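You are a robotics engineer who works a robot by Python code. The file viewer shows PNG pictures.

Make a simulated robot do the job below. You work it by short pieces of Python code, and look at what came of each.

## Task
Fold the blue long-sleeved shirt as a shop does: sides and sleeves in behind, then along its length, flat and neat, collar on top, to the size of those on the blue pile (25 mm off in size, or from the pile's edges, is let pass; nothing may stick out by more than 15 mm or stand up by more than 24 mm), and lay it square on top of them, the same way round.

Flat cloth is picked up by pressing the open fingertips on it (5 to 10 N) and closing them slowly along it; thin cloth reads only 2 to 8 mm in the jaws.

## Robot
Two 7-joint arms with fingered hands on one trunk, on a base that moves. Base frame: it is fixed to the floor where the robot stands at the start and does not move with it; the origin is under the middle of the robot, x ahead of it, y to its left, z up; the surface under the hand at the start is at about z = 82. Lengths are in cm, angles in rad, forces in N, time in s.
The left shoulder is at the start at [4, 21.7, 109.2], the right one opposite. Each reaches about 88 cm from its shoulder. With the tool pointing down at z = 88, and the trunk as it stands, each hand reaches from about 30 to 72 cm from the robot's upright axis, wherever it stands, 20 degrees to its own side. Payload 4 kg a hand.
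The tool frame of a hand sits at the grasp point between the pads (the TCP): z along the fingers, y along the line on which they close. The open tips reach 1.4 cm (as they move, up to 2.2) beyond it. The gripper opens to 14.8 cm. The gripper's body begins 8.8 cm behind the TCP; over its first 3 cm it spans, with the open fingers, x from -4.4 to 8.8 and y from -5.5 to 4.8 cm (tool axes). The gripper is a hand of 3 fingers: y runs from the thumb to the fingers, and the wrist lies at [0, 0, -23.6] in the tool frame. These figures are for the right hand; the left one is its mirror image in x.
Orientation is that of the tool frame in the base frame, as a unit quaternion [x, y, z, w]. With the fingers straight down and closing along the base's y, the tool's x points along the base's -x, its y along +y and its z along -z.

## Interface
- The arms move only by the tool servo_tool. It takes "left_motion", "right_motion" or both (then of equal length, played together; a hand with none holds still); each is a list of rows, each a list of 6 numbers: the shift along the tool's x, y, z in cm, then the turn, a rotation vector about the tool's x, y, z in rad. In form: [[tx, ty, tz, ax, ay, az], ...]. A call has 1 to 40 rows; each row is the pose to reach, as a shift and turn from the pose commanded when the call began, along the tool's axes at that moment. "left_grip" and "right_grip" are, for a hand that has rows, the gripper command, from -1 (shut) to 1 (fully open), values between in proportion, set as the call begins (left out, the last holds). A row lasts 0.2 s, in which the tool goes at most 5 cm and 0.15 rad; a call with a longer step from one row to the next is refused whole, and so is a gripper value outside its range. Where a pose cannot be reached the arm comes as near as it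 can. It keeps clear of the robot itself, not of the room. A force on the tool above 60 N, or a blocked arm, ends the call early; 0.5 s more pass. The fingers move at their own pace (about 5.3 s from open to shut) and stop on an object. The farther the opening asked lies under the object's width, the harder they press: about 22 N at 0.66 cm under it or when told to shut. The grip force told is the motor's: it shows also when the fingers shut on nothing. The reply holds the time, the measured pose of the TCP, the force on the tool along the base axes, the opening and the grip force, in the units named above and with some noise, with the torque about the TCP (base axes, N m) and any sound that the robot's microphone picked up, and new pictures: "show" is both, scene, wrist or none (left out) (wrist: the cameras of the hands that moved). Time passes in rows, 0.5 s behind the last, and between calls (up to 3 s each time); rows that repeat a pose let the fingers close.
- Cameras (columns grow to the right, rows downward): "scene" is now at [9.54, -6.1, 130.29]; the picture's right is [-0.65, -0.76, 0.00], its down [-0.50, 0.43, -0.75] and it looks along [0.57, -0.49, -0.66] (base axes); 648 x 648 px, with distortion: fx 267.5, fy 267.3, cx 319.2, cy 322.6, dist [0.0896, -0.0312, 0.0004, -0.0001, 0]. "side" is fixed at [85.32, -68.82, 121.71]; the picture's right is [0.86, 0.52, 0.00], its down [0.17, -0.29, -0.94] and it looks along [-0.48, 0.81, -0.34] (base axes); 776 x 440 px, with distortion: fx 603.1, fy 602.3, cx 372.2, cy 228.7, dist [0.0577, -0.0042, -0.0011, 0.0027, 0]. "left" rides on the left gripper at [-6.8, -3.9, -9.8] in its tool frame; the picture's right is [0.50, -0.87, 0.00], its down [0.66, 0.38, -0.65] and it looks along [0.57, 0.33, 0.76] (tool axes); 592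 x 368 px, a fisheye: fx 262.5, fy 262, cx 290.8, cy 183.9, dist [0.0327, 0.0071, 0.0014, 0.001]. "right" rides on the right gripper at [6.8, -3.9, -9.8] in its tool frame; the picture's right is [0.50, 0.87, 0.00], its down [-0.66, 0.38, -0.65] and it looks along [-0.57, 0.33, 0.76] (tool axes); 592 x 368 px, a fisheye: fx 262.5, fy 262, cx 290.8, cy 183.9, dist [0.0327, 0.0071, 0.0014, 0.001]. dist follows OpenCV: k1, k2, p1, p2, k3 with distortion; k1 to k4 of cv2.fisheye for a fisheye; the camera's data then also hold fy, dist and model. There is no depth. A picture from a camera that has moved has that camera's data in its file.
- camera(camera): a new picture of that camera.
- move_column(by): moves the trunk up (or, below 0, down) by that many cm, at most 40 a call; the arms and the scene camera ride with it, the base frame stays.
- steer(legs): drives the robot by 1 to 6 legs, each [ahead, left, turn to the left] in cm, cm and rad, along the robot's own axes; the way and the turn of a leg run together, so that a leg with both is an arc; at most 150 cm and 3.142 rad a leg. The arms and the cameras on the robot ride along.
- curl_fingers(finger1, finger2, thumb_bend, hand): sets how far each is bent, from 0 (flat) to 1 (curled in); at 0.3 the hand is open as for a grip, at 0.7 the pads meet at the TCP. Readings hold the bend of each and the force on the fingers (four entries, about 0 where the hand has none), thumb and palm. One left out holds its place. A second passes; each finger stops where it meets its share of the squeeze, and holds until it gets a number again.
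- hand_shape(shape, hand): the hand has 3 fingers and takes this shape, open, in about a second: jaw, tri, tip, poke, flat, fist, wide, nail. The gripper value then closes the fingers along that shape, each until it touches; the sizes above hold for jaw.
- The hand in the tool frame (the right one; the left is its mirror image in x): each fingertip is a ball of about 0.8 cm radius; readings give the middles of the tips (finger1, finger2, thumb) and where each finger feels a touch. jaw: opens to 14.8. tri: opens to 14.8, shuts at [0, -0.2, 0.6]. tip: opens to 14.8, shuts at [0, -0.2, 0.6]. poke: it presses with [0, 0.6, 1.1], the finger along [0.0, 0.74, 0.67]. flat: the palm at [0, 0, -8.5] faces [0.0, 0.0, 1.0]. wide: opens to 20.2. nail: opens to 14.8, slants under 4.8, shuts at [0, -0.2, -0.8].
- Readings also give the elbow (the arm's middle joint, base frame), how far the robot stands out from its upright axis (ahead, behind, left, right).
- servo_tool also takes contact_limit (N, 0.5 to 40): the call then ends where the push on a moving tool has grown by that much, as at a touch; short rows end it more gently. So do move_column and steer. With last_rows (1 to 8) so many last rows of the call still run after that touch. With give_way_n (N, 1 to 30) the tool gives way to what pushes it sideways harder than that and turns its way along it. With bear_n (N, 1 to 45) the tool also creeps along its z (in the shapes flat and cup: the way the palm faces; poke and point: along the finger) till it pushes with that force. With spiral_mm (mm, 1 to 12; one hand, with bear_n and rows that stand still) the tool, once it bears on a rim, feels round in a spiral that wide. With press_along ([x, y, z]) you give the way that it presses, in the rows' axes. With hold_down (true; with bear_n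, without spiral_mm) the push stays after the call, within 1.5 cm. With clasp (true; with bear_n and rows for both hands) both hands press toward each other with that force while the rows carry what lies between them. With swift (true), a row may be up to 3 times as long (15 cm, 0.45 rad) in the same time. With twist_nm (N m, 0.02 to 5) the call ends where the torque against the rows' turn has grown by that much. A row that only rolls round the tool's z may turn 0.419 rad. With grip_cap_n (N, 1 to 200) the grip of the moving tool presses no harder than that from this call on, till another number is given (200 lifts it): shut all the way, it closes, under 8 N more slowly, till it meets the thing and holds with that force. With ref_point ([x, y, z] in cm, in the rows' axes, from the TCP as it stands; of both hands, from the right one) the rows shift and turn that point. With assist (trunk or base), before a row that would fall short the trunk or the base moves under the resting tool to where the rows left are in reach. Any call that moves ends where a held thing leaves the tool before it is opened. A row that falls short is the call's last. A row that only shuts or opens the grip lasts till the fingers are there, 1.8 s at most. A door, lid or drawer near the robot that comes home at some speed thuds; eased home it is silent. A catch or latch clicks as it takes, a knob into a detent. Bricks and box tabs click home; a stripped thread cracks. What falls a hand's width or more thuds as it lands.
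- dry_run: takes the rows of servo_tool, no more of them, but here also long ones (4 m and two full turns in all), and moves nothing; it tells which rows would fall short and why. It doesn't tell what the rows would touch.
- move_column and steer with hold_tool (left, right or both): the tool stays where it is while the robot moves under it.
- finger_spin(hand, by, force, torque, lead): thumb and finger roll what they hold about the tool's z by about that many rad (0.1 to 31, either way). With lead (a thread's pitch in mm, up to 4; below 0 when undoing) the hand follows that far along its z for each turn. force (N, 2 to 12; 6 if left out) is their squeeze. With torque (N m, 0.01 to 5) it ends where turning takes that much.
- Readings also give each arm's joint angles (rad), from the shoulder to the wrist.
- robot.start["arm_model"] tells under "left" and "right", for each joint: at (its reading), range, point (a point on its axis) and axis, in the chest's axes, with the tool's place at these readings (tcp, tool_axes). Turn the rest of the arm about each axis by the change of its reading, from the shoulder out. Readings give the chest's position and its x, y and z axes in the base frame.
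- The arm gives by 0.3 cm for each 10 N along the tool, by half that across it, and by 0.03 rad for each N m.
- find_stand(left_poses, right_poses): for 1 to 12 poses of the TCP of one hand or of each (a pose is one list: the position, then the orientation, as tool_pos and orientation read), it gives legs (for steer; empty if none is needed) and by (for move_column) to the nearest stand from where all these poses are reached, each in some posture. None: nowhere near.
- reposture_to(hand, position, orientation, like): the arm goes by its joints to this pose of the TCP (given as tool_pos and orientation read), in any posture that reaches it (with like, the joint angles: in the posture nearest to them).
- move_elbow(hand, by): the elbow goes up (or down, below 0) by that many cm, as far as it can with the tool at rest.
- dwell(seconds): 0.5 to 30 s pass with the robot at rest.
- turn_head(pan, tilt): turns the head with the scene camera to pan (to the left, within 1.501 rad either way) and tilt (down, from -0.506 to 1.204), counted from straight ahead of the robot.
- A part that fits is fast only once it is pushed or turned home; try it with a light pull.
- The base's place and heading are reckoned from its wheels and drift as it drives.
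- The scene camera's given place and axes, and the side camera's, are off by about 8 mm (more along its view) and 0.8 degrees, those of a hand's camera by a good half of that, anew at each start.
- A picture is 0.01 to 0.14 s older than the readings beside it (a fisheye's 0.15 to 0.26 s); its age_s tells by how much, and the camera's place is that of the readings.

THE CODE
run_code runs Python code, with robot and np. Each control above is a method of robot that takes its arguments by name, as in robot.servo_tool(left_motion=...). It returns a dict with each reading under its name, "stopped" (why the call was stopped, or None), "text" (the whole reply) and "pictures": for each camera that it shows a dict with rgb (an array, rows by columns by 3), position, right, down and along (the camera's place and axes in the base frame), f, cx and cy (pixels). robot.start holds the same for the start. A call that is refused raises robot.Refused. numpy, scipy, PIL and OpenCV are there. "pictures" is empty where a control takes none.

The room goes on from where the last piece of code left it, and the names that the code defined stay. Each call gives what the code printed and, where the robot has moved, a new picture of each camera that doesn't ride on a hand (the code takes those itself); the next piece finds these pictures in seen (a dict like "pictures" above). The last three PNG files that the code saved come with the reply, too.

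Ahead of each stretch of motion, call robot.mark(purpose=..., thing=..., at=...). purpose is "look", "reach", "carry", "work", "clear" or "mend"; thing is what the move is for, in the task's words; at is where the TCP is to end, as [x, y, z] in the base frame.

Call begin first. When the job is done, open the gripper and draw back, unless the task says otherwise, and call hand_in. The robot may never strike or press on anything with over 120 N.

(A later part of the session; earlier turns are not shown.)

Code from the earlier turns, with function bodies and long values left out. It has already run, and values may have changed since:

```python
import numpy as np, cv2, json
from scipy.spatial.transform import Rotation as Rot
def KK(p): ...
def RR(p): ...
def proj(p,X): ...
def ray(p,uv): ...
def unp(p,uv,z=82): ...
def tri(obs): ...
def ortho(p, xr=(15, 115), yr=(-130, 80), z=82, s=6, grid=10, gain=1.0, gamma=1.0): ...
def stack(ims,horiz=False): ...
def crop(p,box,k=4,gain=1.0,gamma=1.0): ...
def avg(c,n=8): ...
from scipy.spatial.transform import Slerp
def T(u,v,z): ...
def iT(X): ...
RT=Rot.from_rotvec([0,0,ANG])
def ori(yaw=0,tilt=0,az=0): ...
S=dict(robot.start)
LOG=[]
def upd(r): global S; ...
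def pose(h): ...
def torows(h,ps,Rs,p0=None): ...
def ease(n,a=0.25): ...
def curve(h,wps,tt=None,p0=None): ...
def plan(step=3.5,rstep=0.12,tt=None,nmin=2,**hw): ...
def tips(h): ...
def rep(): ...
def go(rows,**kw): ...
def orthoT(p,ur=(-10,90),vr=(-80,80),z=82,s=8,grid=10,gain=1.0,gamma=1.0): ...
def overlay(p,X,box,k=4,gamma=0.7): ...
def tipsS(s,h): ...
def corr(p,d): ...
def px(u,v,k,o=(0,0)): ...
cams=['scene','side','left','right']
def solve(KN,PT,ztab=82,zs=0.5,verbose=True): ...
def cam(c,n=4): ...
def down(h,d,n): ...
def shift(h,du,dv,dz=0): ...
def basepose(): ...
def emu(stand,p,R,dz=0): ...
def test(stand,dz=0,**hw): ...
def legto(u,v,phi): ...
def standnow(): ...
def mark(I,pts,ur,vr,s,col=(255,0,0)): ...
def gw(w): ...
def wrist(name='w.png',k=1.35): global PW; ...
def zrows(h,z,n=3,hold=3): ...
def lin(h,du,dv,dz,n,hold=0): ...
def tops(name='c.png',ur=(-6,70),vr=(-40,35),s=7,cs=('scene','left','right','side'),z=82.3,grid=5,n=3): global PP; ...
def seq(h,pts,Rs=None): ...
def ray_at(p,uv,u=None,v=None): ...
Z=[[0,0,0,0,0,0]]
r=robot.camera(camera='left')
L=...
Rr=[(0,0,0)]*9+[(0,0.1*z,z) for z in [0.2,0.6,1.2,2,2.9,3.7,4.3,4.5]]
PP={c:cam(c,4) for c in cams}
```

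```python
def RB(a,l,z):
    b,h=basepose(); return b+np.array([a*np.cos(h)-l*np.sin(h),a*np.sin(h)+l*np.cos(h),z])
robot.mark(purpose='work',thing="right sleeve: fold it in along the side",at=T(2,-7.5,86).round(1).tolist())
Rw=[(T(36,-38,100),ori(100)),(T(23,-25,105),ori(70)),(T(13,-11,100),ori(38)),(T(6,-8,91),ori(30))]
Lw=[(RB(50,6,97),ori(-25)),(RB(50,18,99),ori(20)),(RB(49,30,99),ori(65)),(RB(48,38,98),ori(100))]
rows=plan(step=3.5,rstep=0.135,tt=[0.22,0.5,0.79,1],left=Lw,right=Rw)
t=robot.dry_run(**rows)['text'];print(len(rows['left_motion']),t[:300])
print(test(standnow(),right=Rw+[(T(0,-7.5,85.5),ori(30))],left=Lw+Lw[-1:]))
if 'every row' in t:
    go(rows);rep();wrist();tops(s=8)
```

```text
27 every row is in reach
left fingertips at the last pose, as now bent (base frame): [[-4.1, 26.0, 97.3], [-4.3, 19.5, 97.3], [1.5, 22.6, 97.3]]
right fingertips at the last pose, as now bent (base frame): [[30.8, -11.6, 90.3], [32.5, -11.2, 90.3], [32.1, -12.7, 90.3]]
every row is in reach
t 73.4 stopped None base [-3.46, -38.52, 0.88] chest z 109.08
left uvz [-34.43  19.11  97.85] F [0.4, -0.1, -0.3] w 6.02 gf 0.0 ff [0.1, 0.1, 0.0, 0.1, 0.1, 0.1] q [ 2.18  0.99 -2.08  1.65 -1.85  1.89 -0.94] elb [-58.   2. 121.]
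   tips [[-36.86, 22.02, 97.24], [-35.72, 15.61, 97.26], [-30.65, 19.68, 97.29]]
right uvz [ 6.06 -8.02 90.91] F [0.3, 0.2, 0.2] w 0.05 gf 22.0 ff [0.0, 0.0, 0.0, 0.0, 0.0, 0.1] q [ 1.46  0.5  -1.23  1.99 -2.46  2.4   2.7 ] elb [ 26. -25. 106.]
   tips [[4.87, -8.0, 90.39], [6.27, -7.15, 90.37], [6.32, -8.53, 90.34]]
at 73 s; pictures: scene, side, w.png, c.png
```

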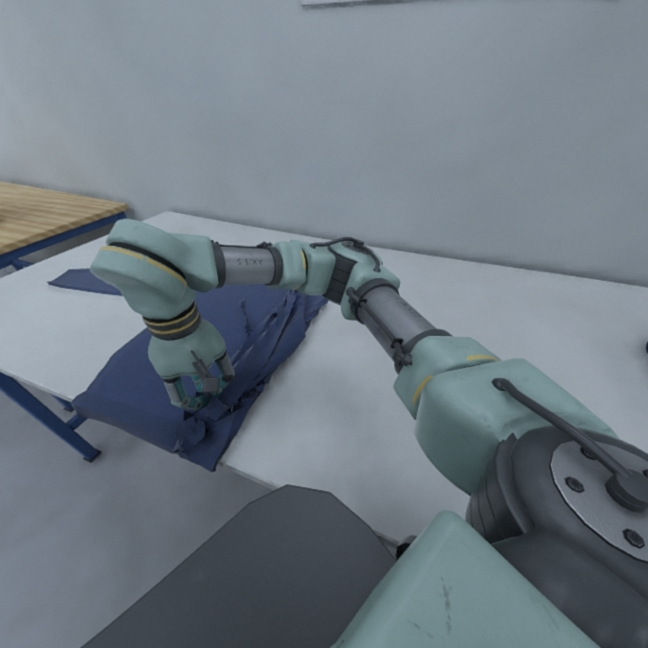

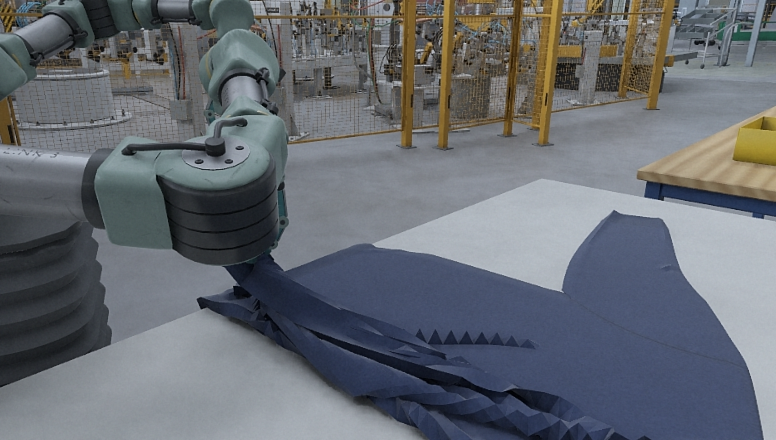

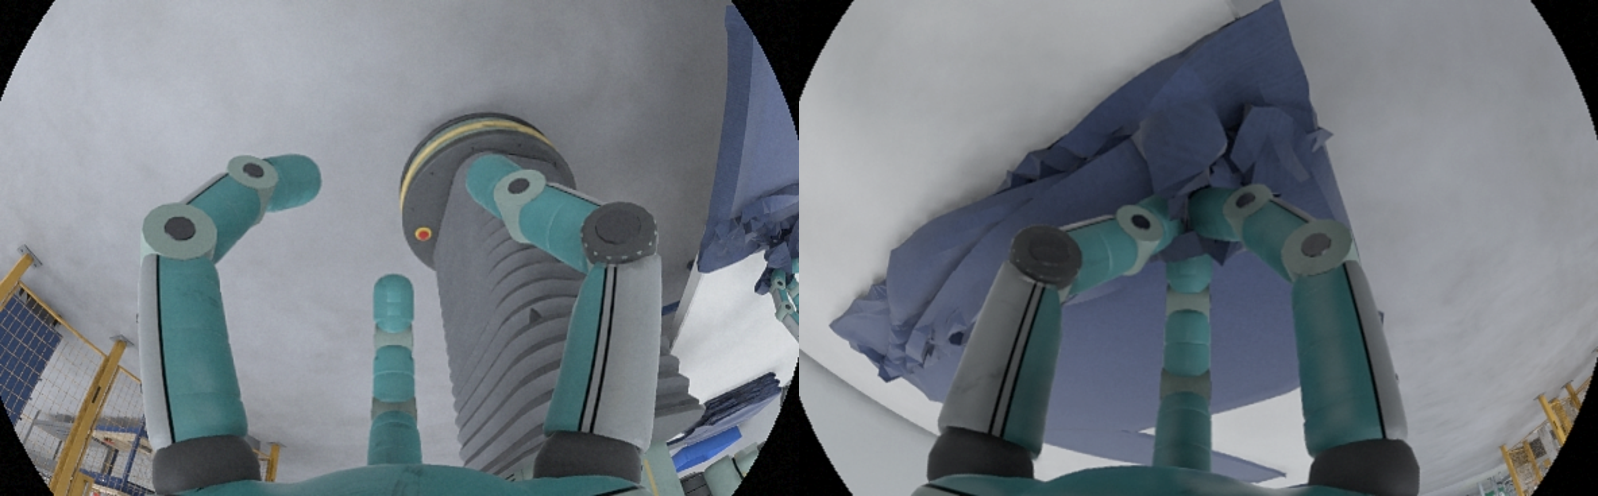

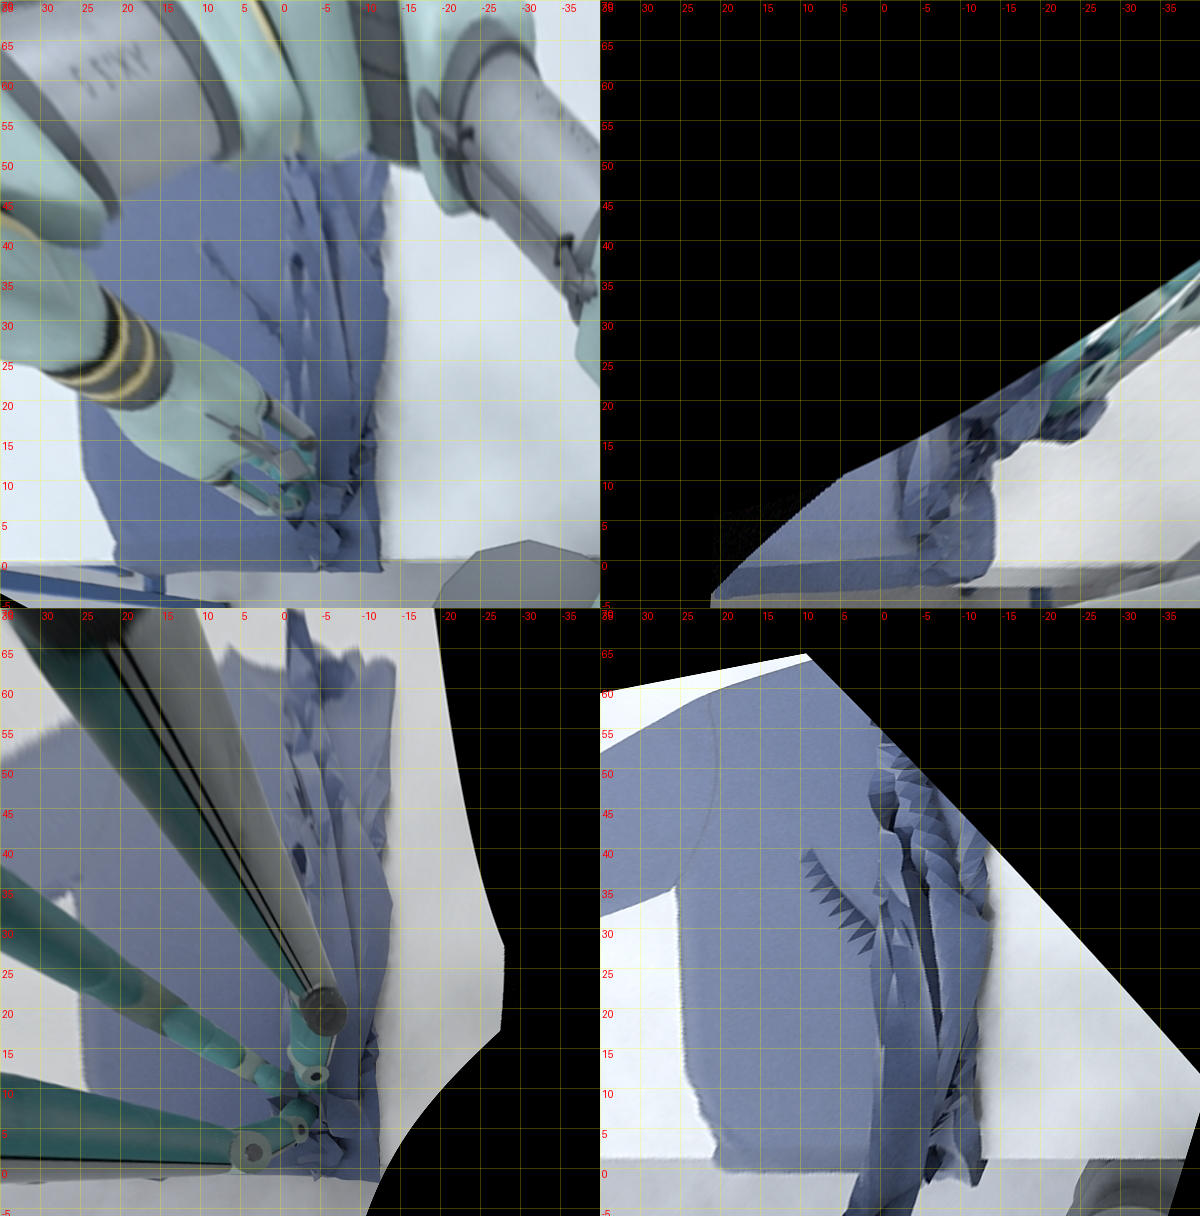

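```python
crop(PP['side'],(180,230,680,440),3,gamma=0.6,gain=1.3).save('a.png')
crop(PP['right'],(10,0,410,300),3,gamma=0.6,gain=1.4).save('b.png')
crop(PP['scene'],(150,270,350,480),5,gamma=0.6,gain=1.3).save('c.png')
```

```text
at 73 s; pictures: a.png, b.png, c.png
```

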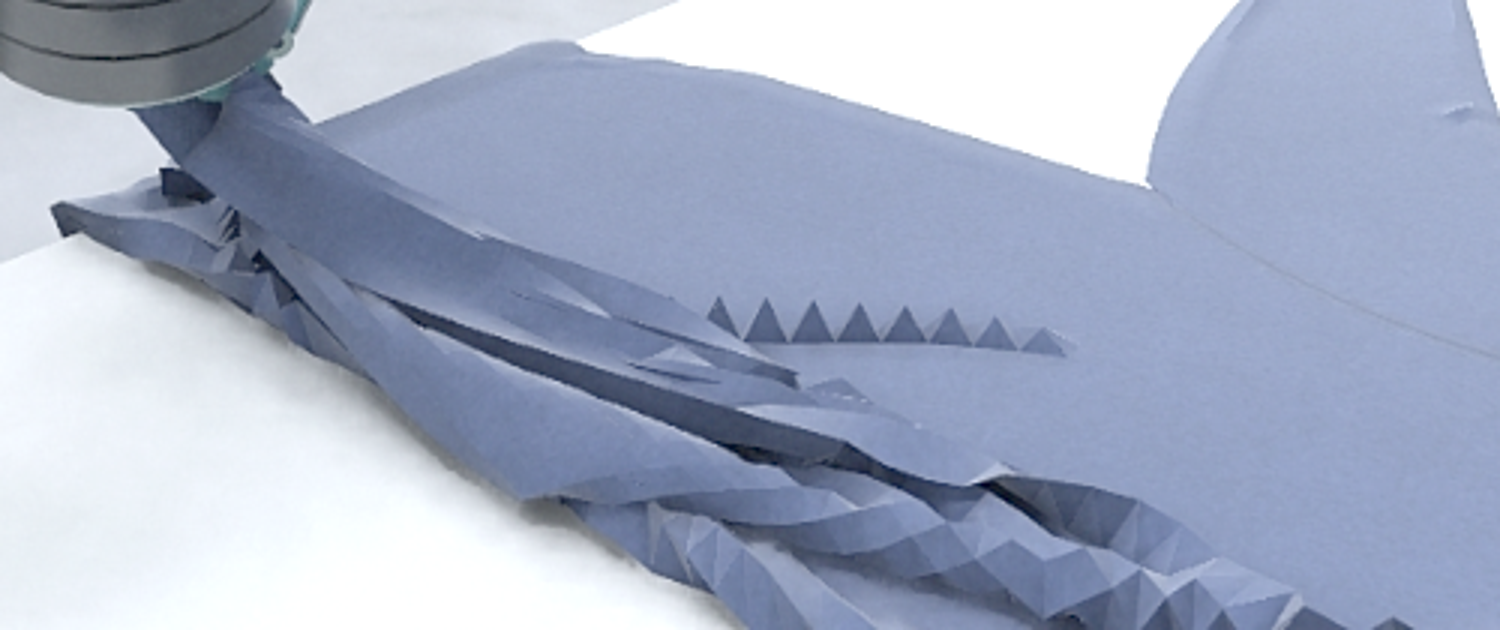

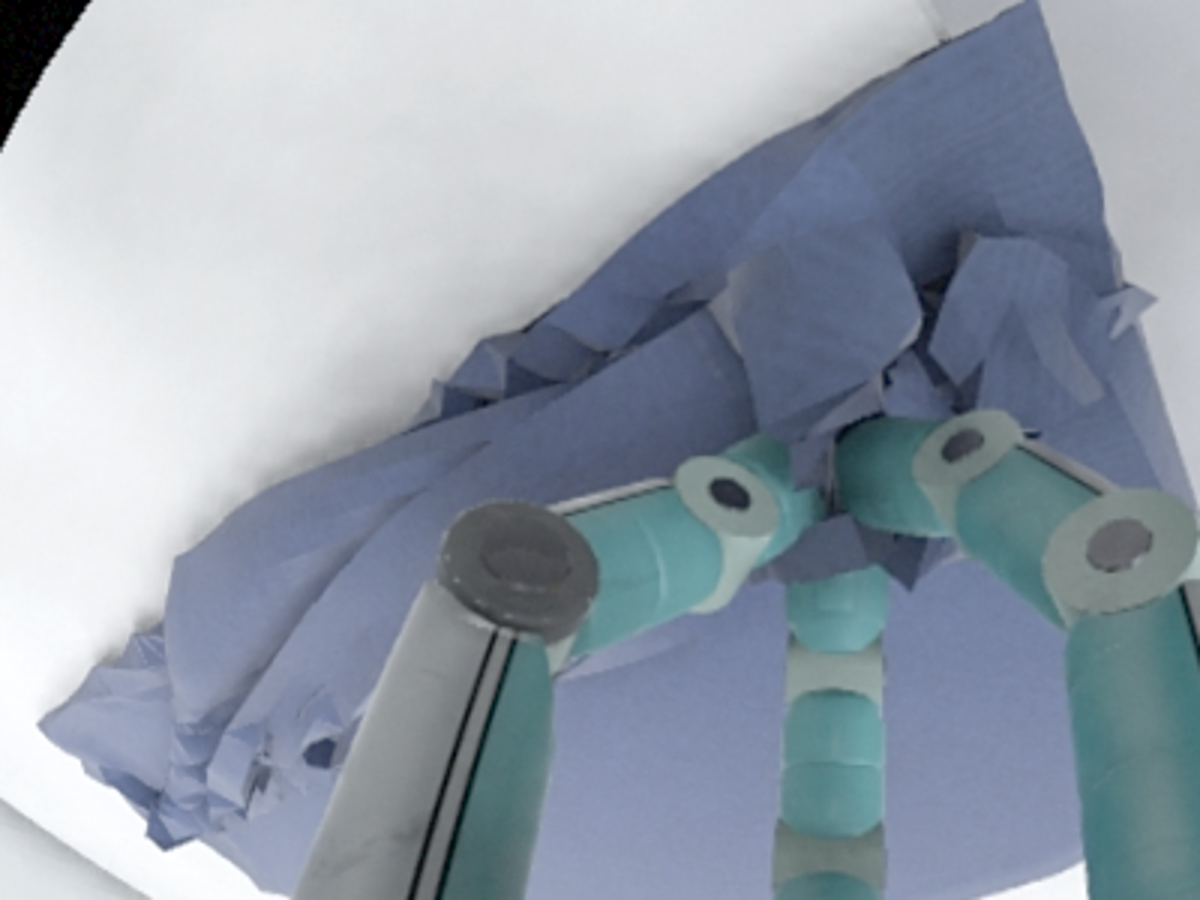

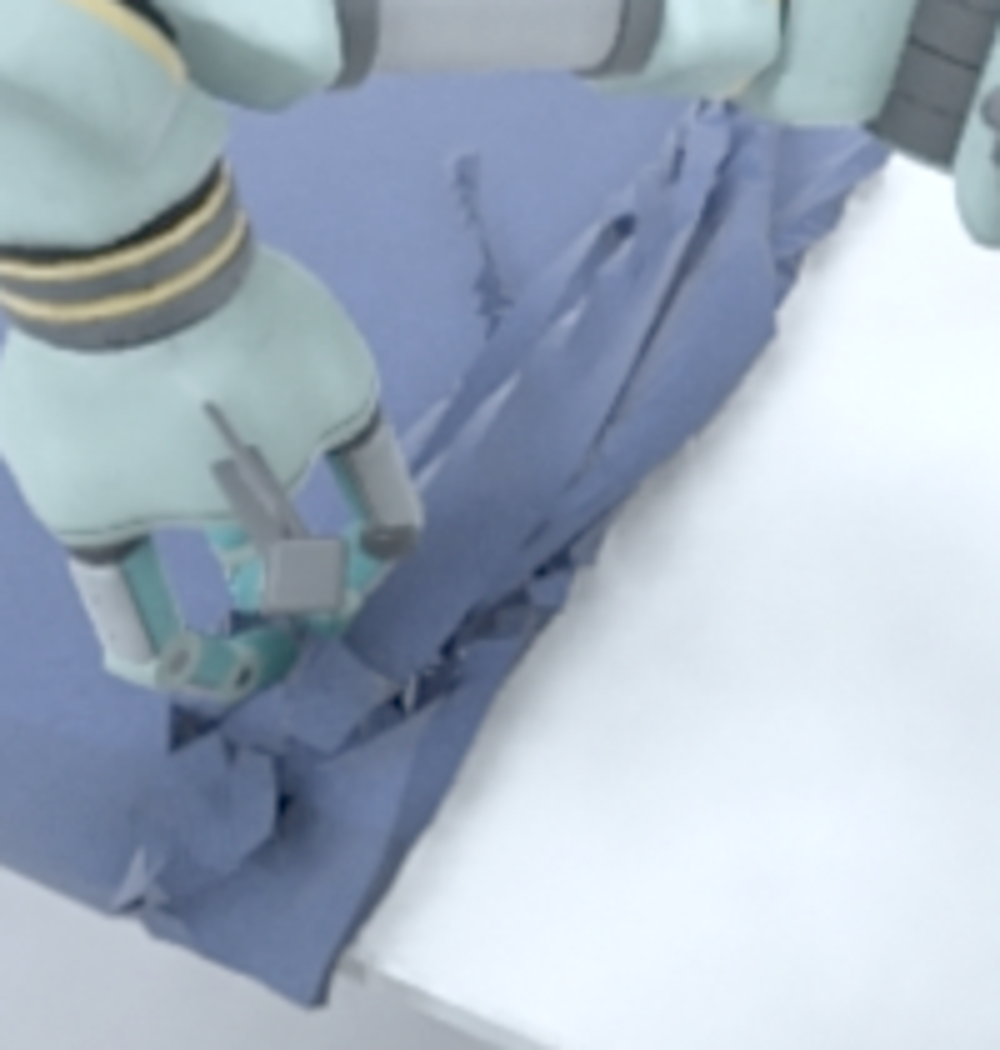

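```python
rows=plan(step=1.3,right=[(T(2.5,-7,89.5),ori(30)),(T(0.5,-7,87),ori(30))])
go(rows);rep();tops(s=8,cs=('scene','right','side'),vr=(-25,25),ur=(-10,70))
crop(PP['side'],(180,230,680,440),3,gamma=0.6,gain=1.3).save('a.png')
```

```text
t 75.3 stopped None base [-3.46, -38.52, 0.88] chest z 109.08
left uvz [-34.43  19.09  97.85] F [0.5, -0.3, 0.2] w 6.02 gf 0.0 ff [0.0, 0.0, 0.1, 0.0, 0.0, 0.1] q [ 2.18  0.99 -2.08  1.65 -1.85  1.89 -0.94] elb [-58.   2. 121.]
   tips [[-36.86, 22.0, 97.24], [-35.72, 15.59, 97.26], [-30.64, 19.66, 97.29]]
right uvz [ 0.53 -6.94 87.03] F [0.8, 0.6, 0.3] w 0.05 gf 22.0 ff [0.1, 0.0, 0.1, 0.1, 0.1, 0.1] q [ 1.37  0.37 -1.26  1.99 -2.54  2.37  2.83] elb [ 23. -22. 103.]
   tips [[-0.66, -6.92, 86.51], [0.74, -6.06, 86.49], [0.79, -7.45, 86.46]]
at 75 s; pictures: scene, side, c.png, a.png
```

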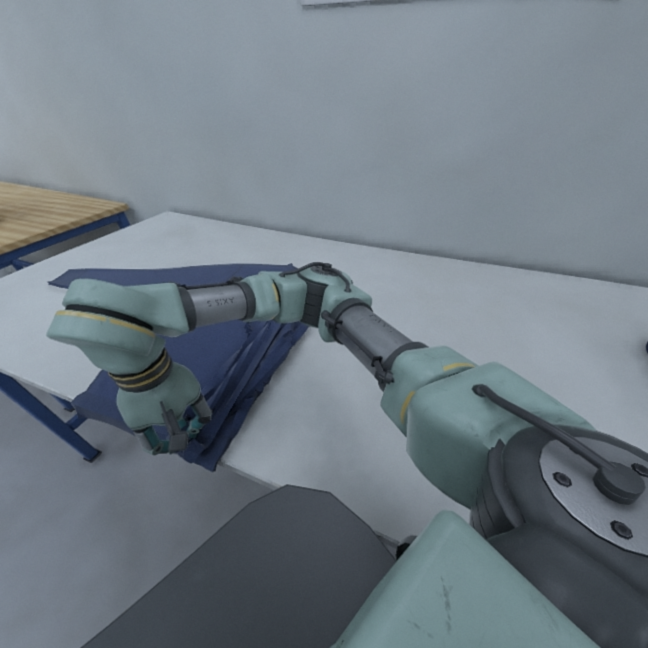

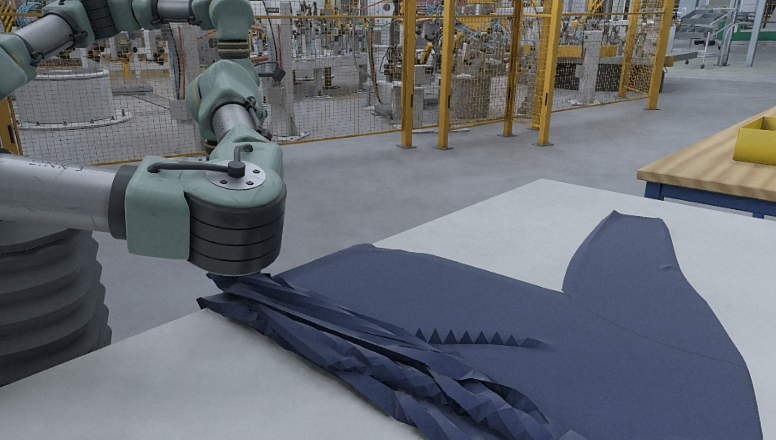

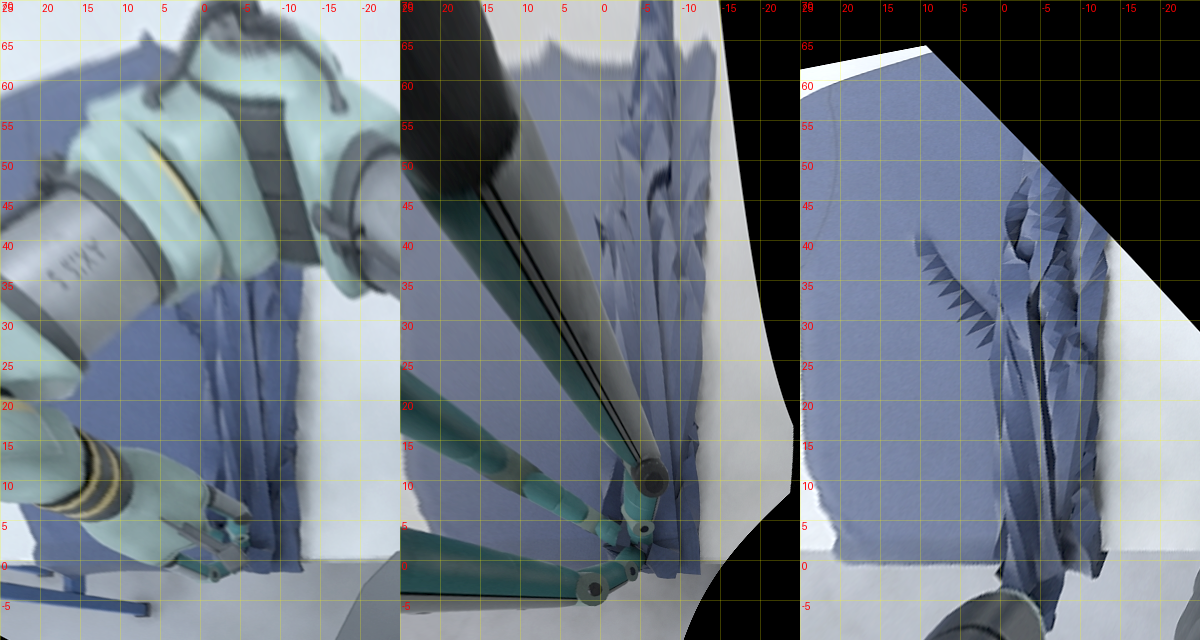

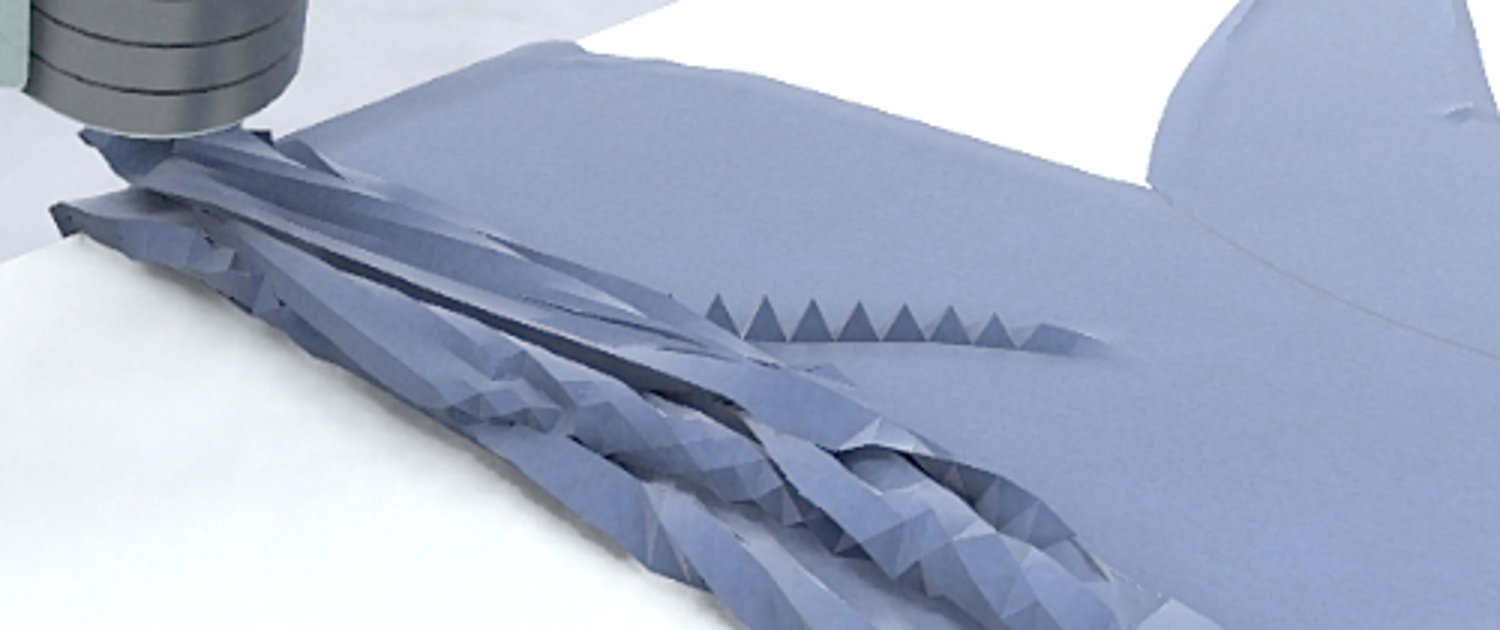

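```python
robot.mark(purpose='clear',thing="right cuff",at=T(2,-9,96).round(1).tolist())
go(plan(step=0.6,right=[(T(0.7,-7.5,85.7),ori(30))]))
zz=[0,0,0,0,0.1,0.3,0.8,1.8,3.3,5.2,7.2,8.8,9.7,10]
go({'right_motion':seq('right',[(0.15*z,-0.2*z,z) for z in zz])},right_grip=gw(5.7))
rep();tops(s=8,cs=('scene','right','side'),vr=(-25,25),ur=(-10,70))
crop(PP['side'],(180,230,680,440),3,gamma=0.6,gain=1.3).save('a.png')
crop(PP['right'],(40,0,480,300),3,gamma=0.6,gain=1.4).save('b.png')
```

```text
t 80.3 stopped None base [-3.47, -38.52, 0.88] chest z 109.08
left uvz [-34.43  19.1   97.84] F [0.6, 0.0, 0.0] w 6.02 gf 0.1 ff [0.0, 0.0, 0.0, 0.0, 0.1, 0.0] q [ 2.18  0.99 -2.08  1.65 -1.85  1.89 -0.94] elb [-58.   2. 121.]
   tips [[-36.86, 22.01, 97.23], [-35.72, 15.6, 97.25], [-30.65, 19.67, 97.28]]
right uvz [ 2.2  -9.54 95.68] F [0.1, 0.0, 0.6] w 5.87 gf 0.1 ff [0.1, 0.0, 0.0, 0.0, 0.0, 0.1] q [ 1.55  0.42 -1.18  2.04 -2.39  2.49  2.8 ] elb [ 25. -23. 110.]
   tips [[-1.53, -9.48, 95.11], [4.11, -6.37, 95.11], [4.09, -12.71, 95.1]]
at 80 s; pictures: scene, side, c.png, a.png, b.png
```

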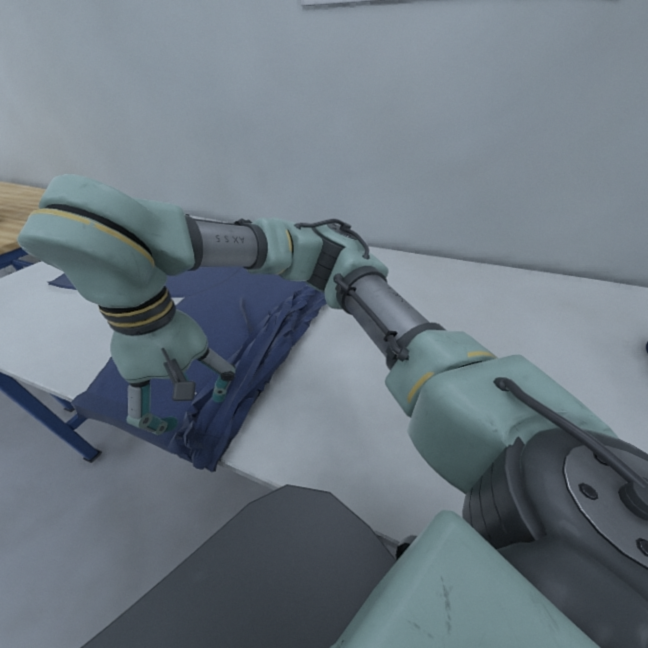

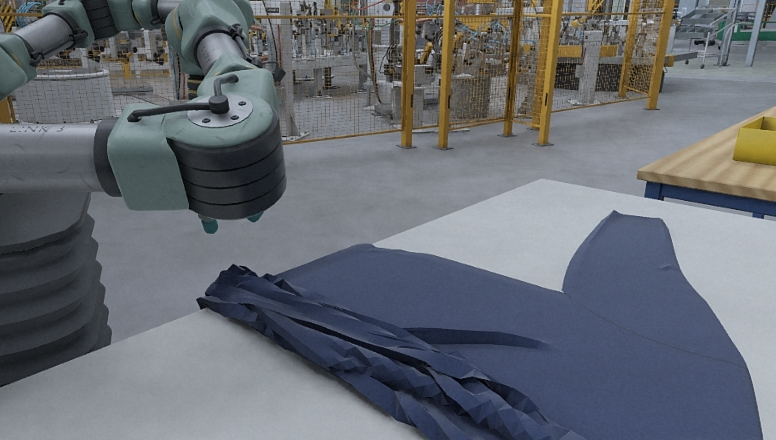

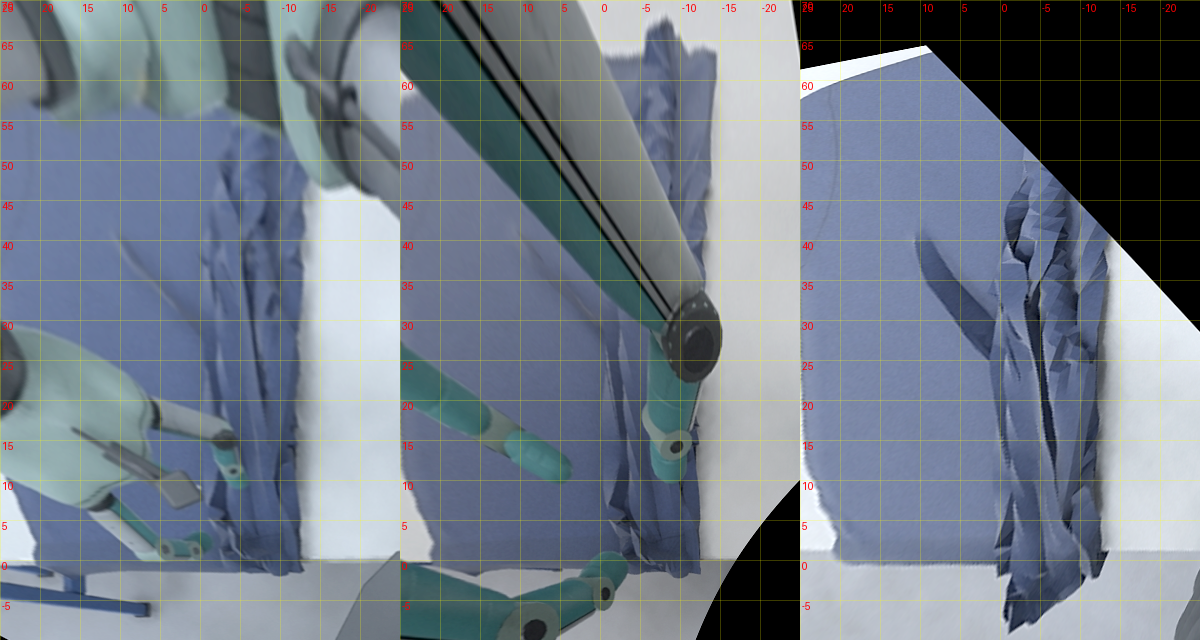

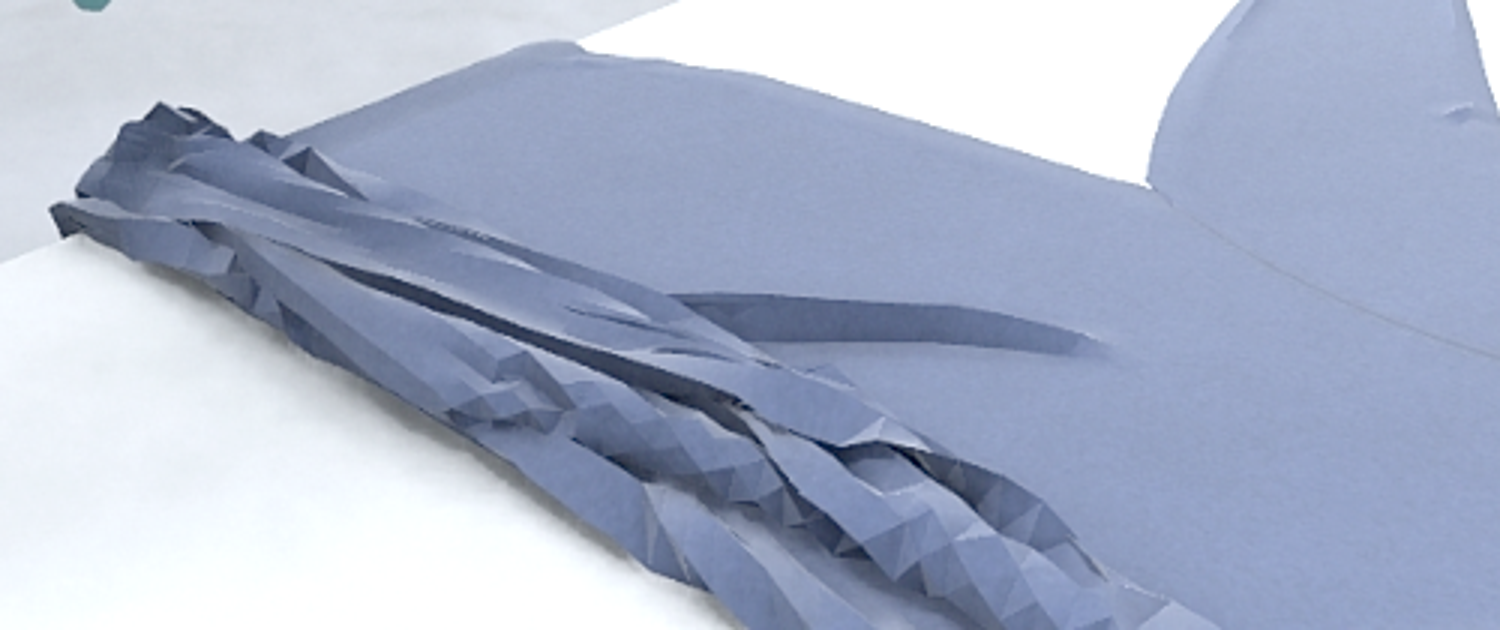

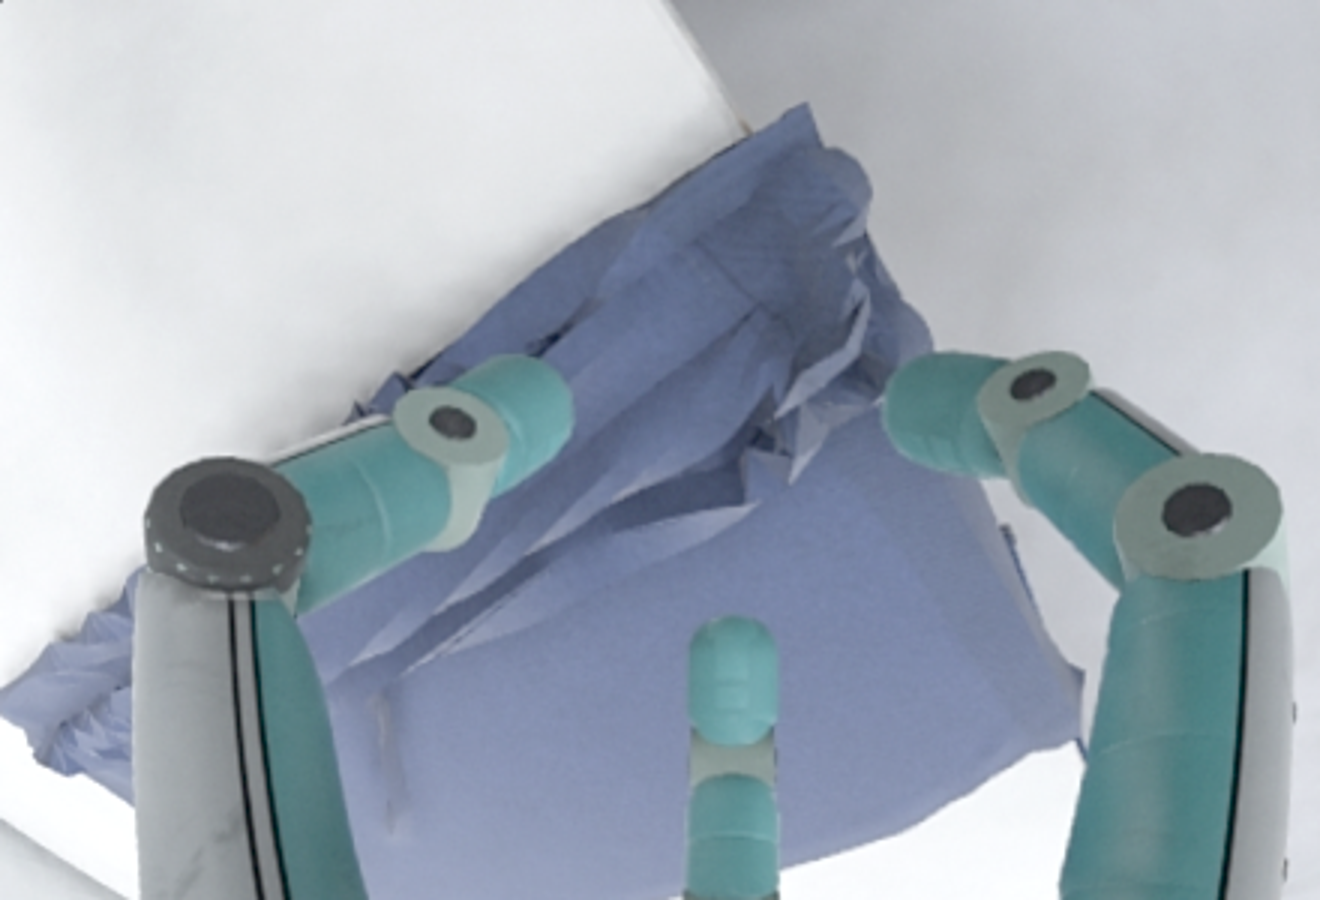

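```python
st=(-24.2,41,-62)
robot.mark(purpose='reach',thing="shirt's left side: hem and shoulder",at=T(54,27,84).round(1).tolist())
eR=emu(st,T(7,19,96),ori(9)); eL=emu(st,T(51,29,97),ori(60))
rows=plan(step=4.2,rstep=0.14,left=[eL],right=[eR])
t=robot.dry_run(**rows)['text'];print(len(rows['left_motion']),t[:200])
Lw=[(None,eL),(T(54,27,84),ori(60)),(T(55,14,94),ori(60,12,-35)),(T(56,1,85),ori(60,36,-40))]
Rw=[(None,eR),(T(5,19,84),ori(9)),(T(5,13,91),ori(9,14,40)),(T(4,4,85),ori(9,30,40))]
t2=test(st,left=Lw,right=Rw);print(t2)
if 'every row' in t and 'every row' in t2:
    go(rows)
    leg=legto(*st);print(leg)
    r=upd(robot.steer(legs=[leg]));print(standnow())
    r=upd(robot.turn_head(pan=0.709,tilt=0.75));rep()
    tops(s=8,vr=(-25,50))
    overlay(PP['side'],np.r_[tips('left'),tips('right')],(0,100,776,440),2).save('b.png')
```

```text
16 every row is in reach
left fingertips at the last pose, as now bent (base frame): [[-24.6, 34.1, 96.6], [-18.2, 33.2, 96.5], [-20.6, 39.3, 96.6]]
right fingertips at the last pose, as now bent (base f
every row is in reach
[-1.1061356499373791, 100.63724215137648, -2.1663076587198207]
[-26.17  42.19 -60.49]
t 92.0 stopped None base [10.52, 43.62, -1.26] chest z 109.09
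left uvz [49.62 30.88 97.12] F [-0.6, -0.4, -0.5] w 6.02 gf 0.0 ff [0.0, 0.1, 0.0, 0.0, 0.0, 0.1] q [ 2.18  1.14 -2.15  1.09 -2.05  2.05 -0.26] elb [ 30.  52. 118.]
   tips [[49.55, 34.69, 96.56], [46.42, 28.98, 96.53], [52.92, 28.97, 96.52]]
right uvz [ 5.85 20.   96.09] F [0.1, -0.1, 0.4] w 5.87 gf 0.1 ff [0.0, 0.0, 0.0, 0.0, 0.0, 0.0] q [ 1.75 -0.22 -1.4   1.59 -2.12  2.09  1.46] elb [-17.   3. 116.]
   tips [[2.37, 21.33, 95.49], [8.73, 22.32, 95.53], [6.54, 16.37, 95.52]]
at 92 s; pictures: scene, side, c.png, b.png
```

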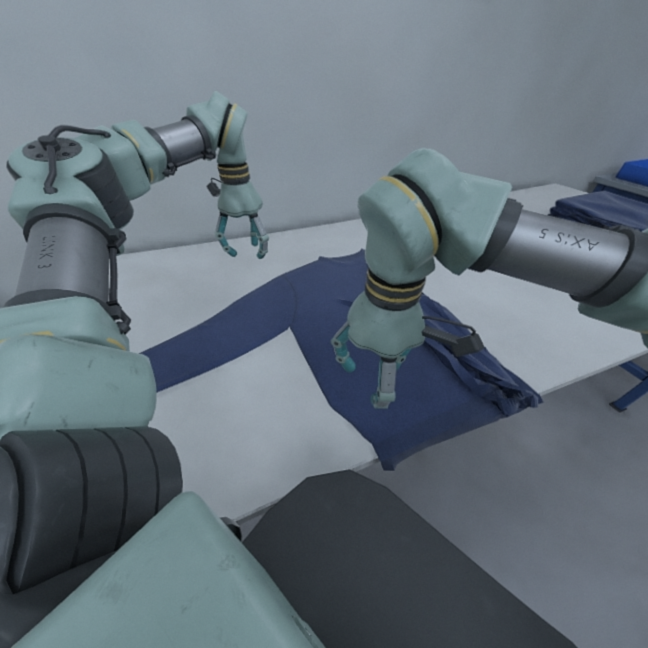

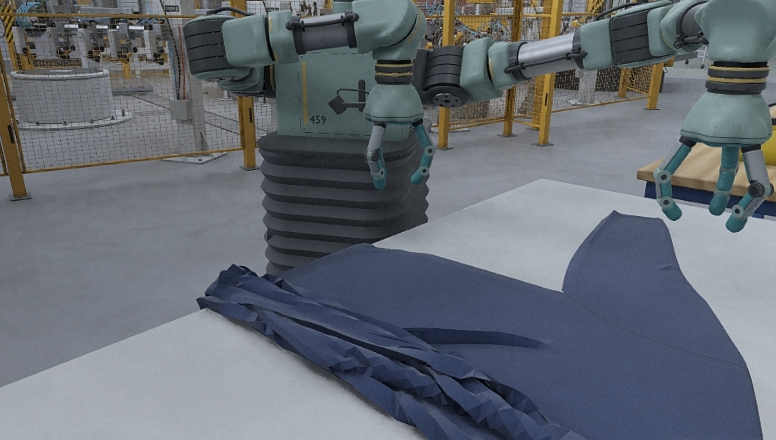

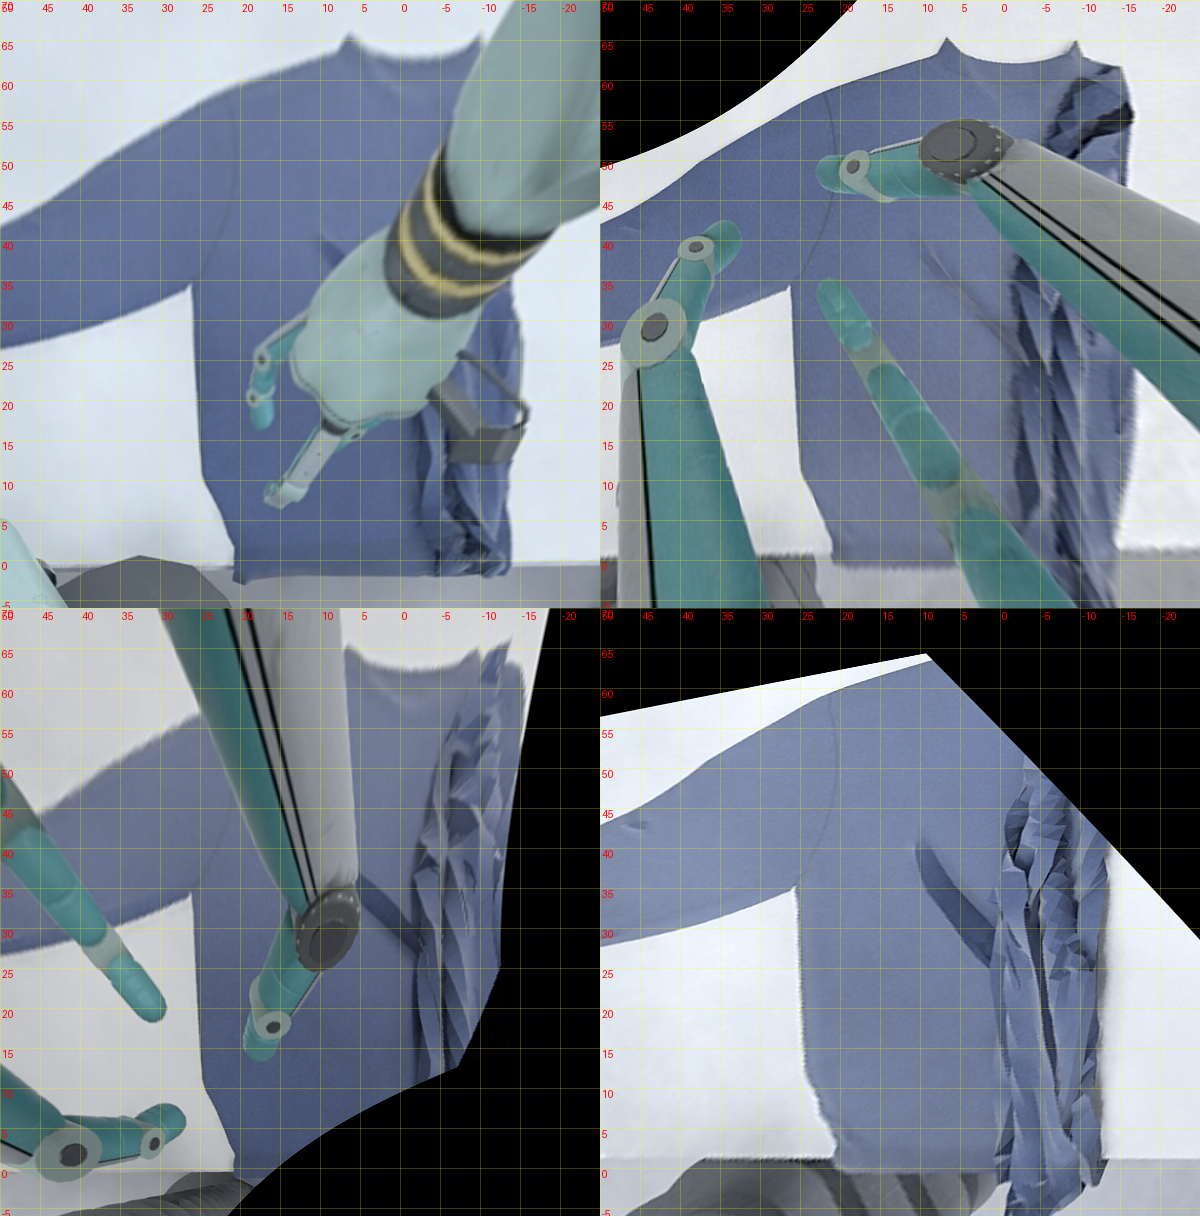

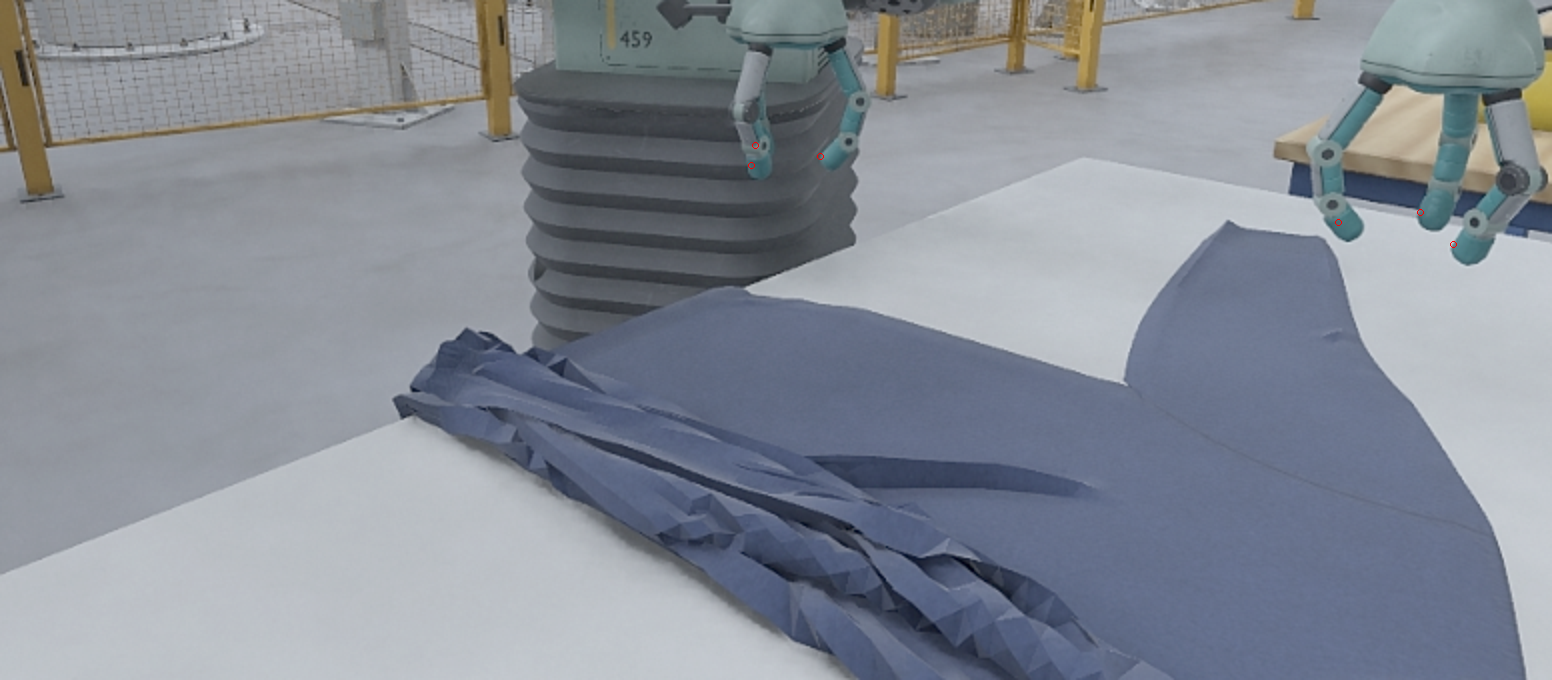

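```python
def hor(az,pitch,roll):
    "tool z toward azimuth az (table frame), pitched down by pitch; roll 0: thumb below"
    a,p=np.radians([az,pitch]); z=np.array([np.cos(a)*np.cos(p),np.sin(a)*np.cos(p),-np.sin(p)])
    y=np.array([np.cos(a)*np.sin(p),np.sin(a)*np.sin(p),np.cos(p)]); x=np.cross(y,z)
    return RT*Rot.from_matrix(np.c_[x,y,z])*Rot.from_rotvec([0,0,np.radians(roll)])
AM=robot.start['arm_model']
def chest(): return np.array(S['chest position']),np.array(S['chest axes']).T
def fk(h,q):
    m=AM[h];R=Rot.identity();t=np.zeros(3);pts=[];axs=[]
    for i in range(7):
        a=np.array(m['axis'][i]);a=a/np.linalg.norm(a);p=np.array(m['point'][i])
        pw=R.apply(p)+t;aw=R.apply(a);pts.append(pw);axs.append(aw)
        Q=Rot.from_rotvec(aw*(q[i]-m['at'][i]));t=Q.apply(t-pw)+pw;R=Q*R
    return R.apply(m['tcp'])+t,R*Rot.from_matrix(np.array(m['tool_axes']).T),np.array(pts),np.array(axs)
def ikpath(h,wps,stand=None,dz=0,q=None,n=8):
    c,A=chest();Rc=Rot.from_matrix(A);q=np.array(S[h+'_joint angles'] if q is None else q,float);out=[]
    p0,R0_,_,_=fk(h,q)
    for p,R in wps:
        if stand is not None: p,R=emu(stand,p,R,dz)
        p=Rc.inv().apply(p-c);R=Rc.inv()*R;sl=Slerp([0,1],Rot.concatenate([R0_,R]))
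        for s in np.linspace(0,1,n+1)[1:]:
            for it in range(6):
                x,Q,pts,axs=fk(h,q);e=np.r_[(p0+(p-p0)*s-x)/30,(sl(s)*Q.inv()).as_rotvec()]
                J=np.r_[np.cross(axs,x-pts).T/30,axs.T];q=q+J.T@np.linalg.solve(J@J.T+1e-3*np.eye(6),e)
        p0,R0_=p,R;out.append((q.round(2).tolist(),round(float(np.linalg.norm(e[:3])*30),1)))
    return out
for roll in [0,120,-120]:
    Rw=[(T(-2,17,93),hor(35,45,roll)),(T(-6,16,83),hor(35,0,roll)),(T(-1.8,19,82.7),hor(35,0,roll)),(T(-1.8,14,87),hor(30,0,roll+90)),(T(-1.8,8,84),hor(25,0,roll+179))]
    print(roll,'rot',np.degrees((pose('right')[1].inv()*Rw[1][1]).magnitude()).round(),test(standnow(),right=Rw))
    for o in ikpath('right',Rw):print('   ',o)
for ti in [35,40,45]:
    print(ti,test(standnow(),left=[(T(51,29,84),ori(60)),(T(53,14,94),ori(60,18,-35)),(T(54,1.5,85),ori(60,ti,-39))]))
```

```text
0 rot 107.0 every row is in reach
    ([0.98, 0.26, -0.84, 2.26, -2.37, 1.86, 2.58], 0.0)
    ([0.16, 0.37, -0.48, 2.0, -1.7, 1.28, 1.63], 0.0)
    ([0.17, 0.27, -0.56, 1.99, -1.8, 1.22, 1.7], 0.0)
    ([0.2, 0.18, -0.36, 2.04, -1.95, 1.39, 3.37], 0.0)
    ([0.19, 0.07, -0.15, 1.87, -2.05, 1.6, 4.71], 0.0)
120 rot 176.0 every row is in reach
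    ([1.88, 0.44, -1.93, 2.26, -1.76, 0.51, -0.98], 0.0)
    ([1.32, 0.63, -2.22, 2.0, -2.06, -0.69, -0.82], 0.0)
    ([1.24, 0.53, -2.12, 1.99, -1.98, -0.57, -0.96], 0.0)
    ([1.46, 0.55, -2.26, 2.04, -1.72, -0.7, 0.58], 0.0)
    ([1.48, 0.54, -2.37, 1.87, -1.69, -0.89, 2.27], 0.0)
-120 rot 102.0 every row is in reach
    ([1.26, 0.43, -1.18, 2.26, -2.1, 1.37, 0.76], 0.0)
    ([0.4, 0.63, -0.91, 2.0, -1.24, 0.8, -0.52], 0.0)
    ([0.44, 0.52, -1.01, 1.99, -1.35, 0.7, -0.39], 0.0)
    ([0.67, 0.65, -1.16, 2.04, -1.09, 0.47, 1.22], 0.0)
    ([0.78, 0.7, -1.32, 1.87, -0.51, 0.45, 2.22], 0.0)
35 every row is in reach
40 every row is in reach
45 every row is in reach
at 92 s; pictures: scene, side
```

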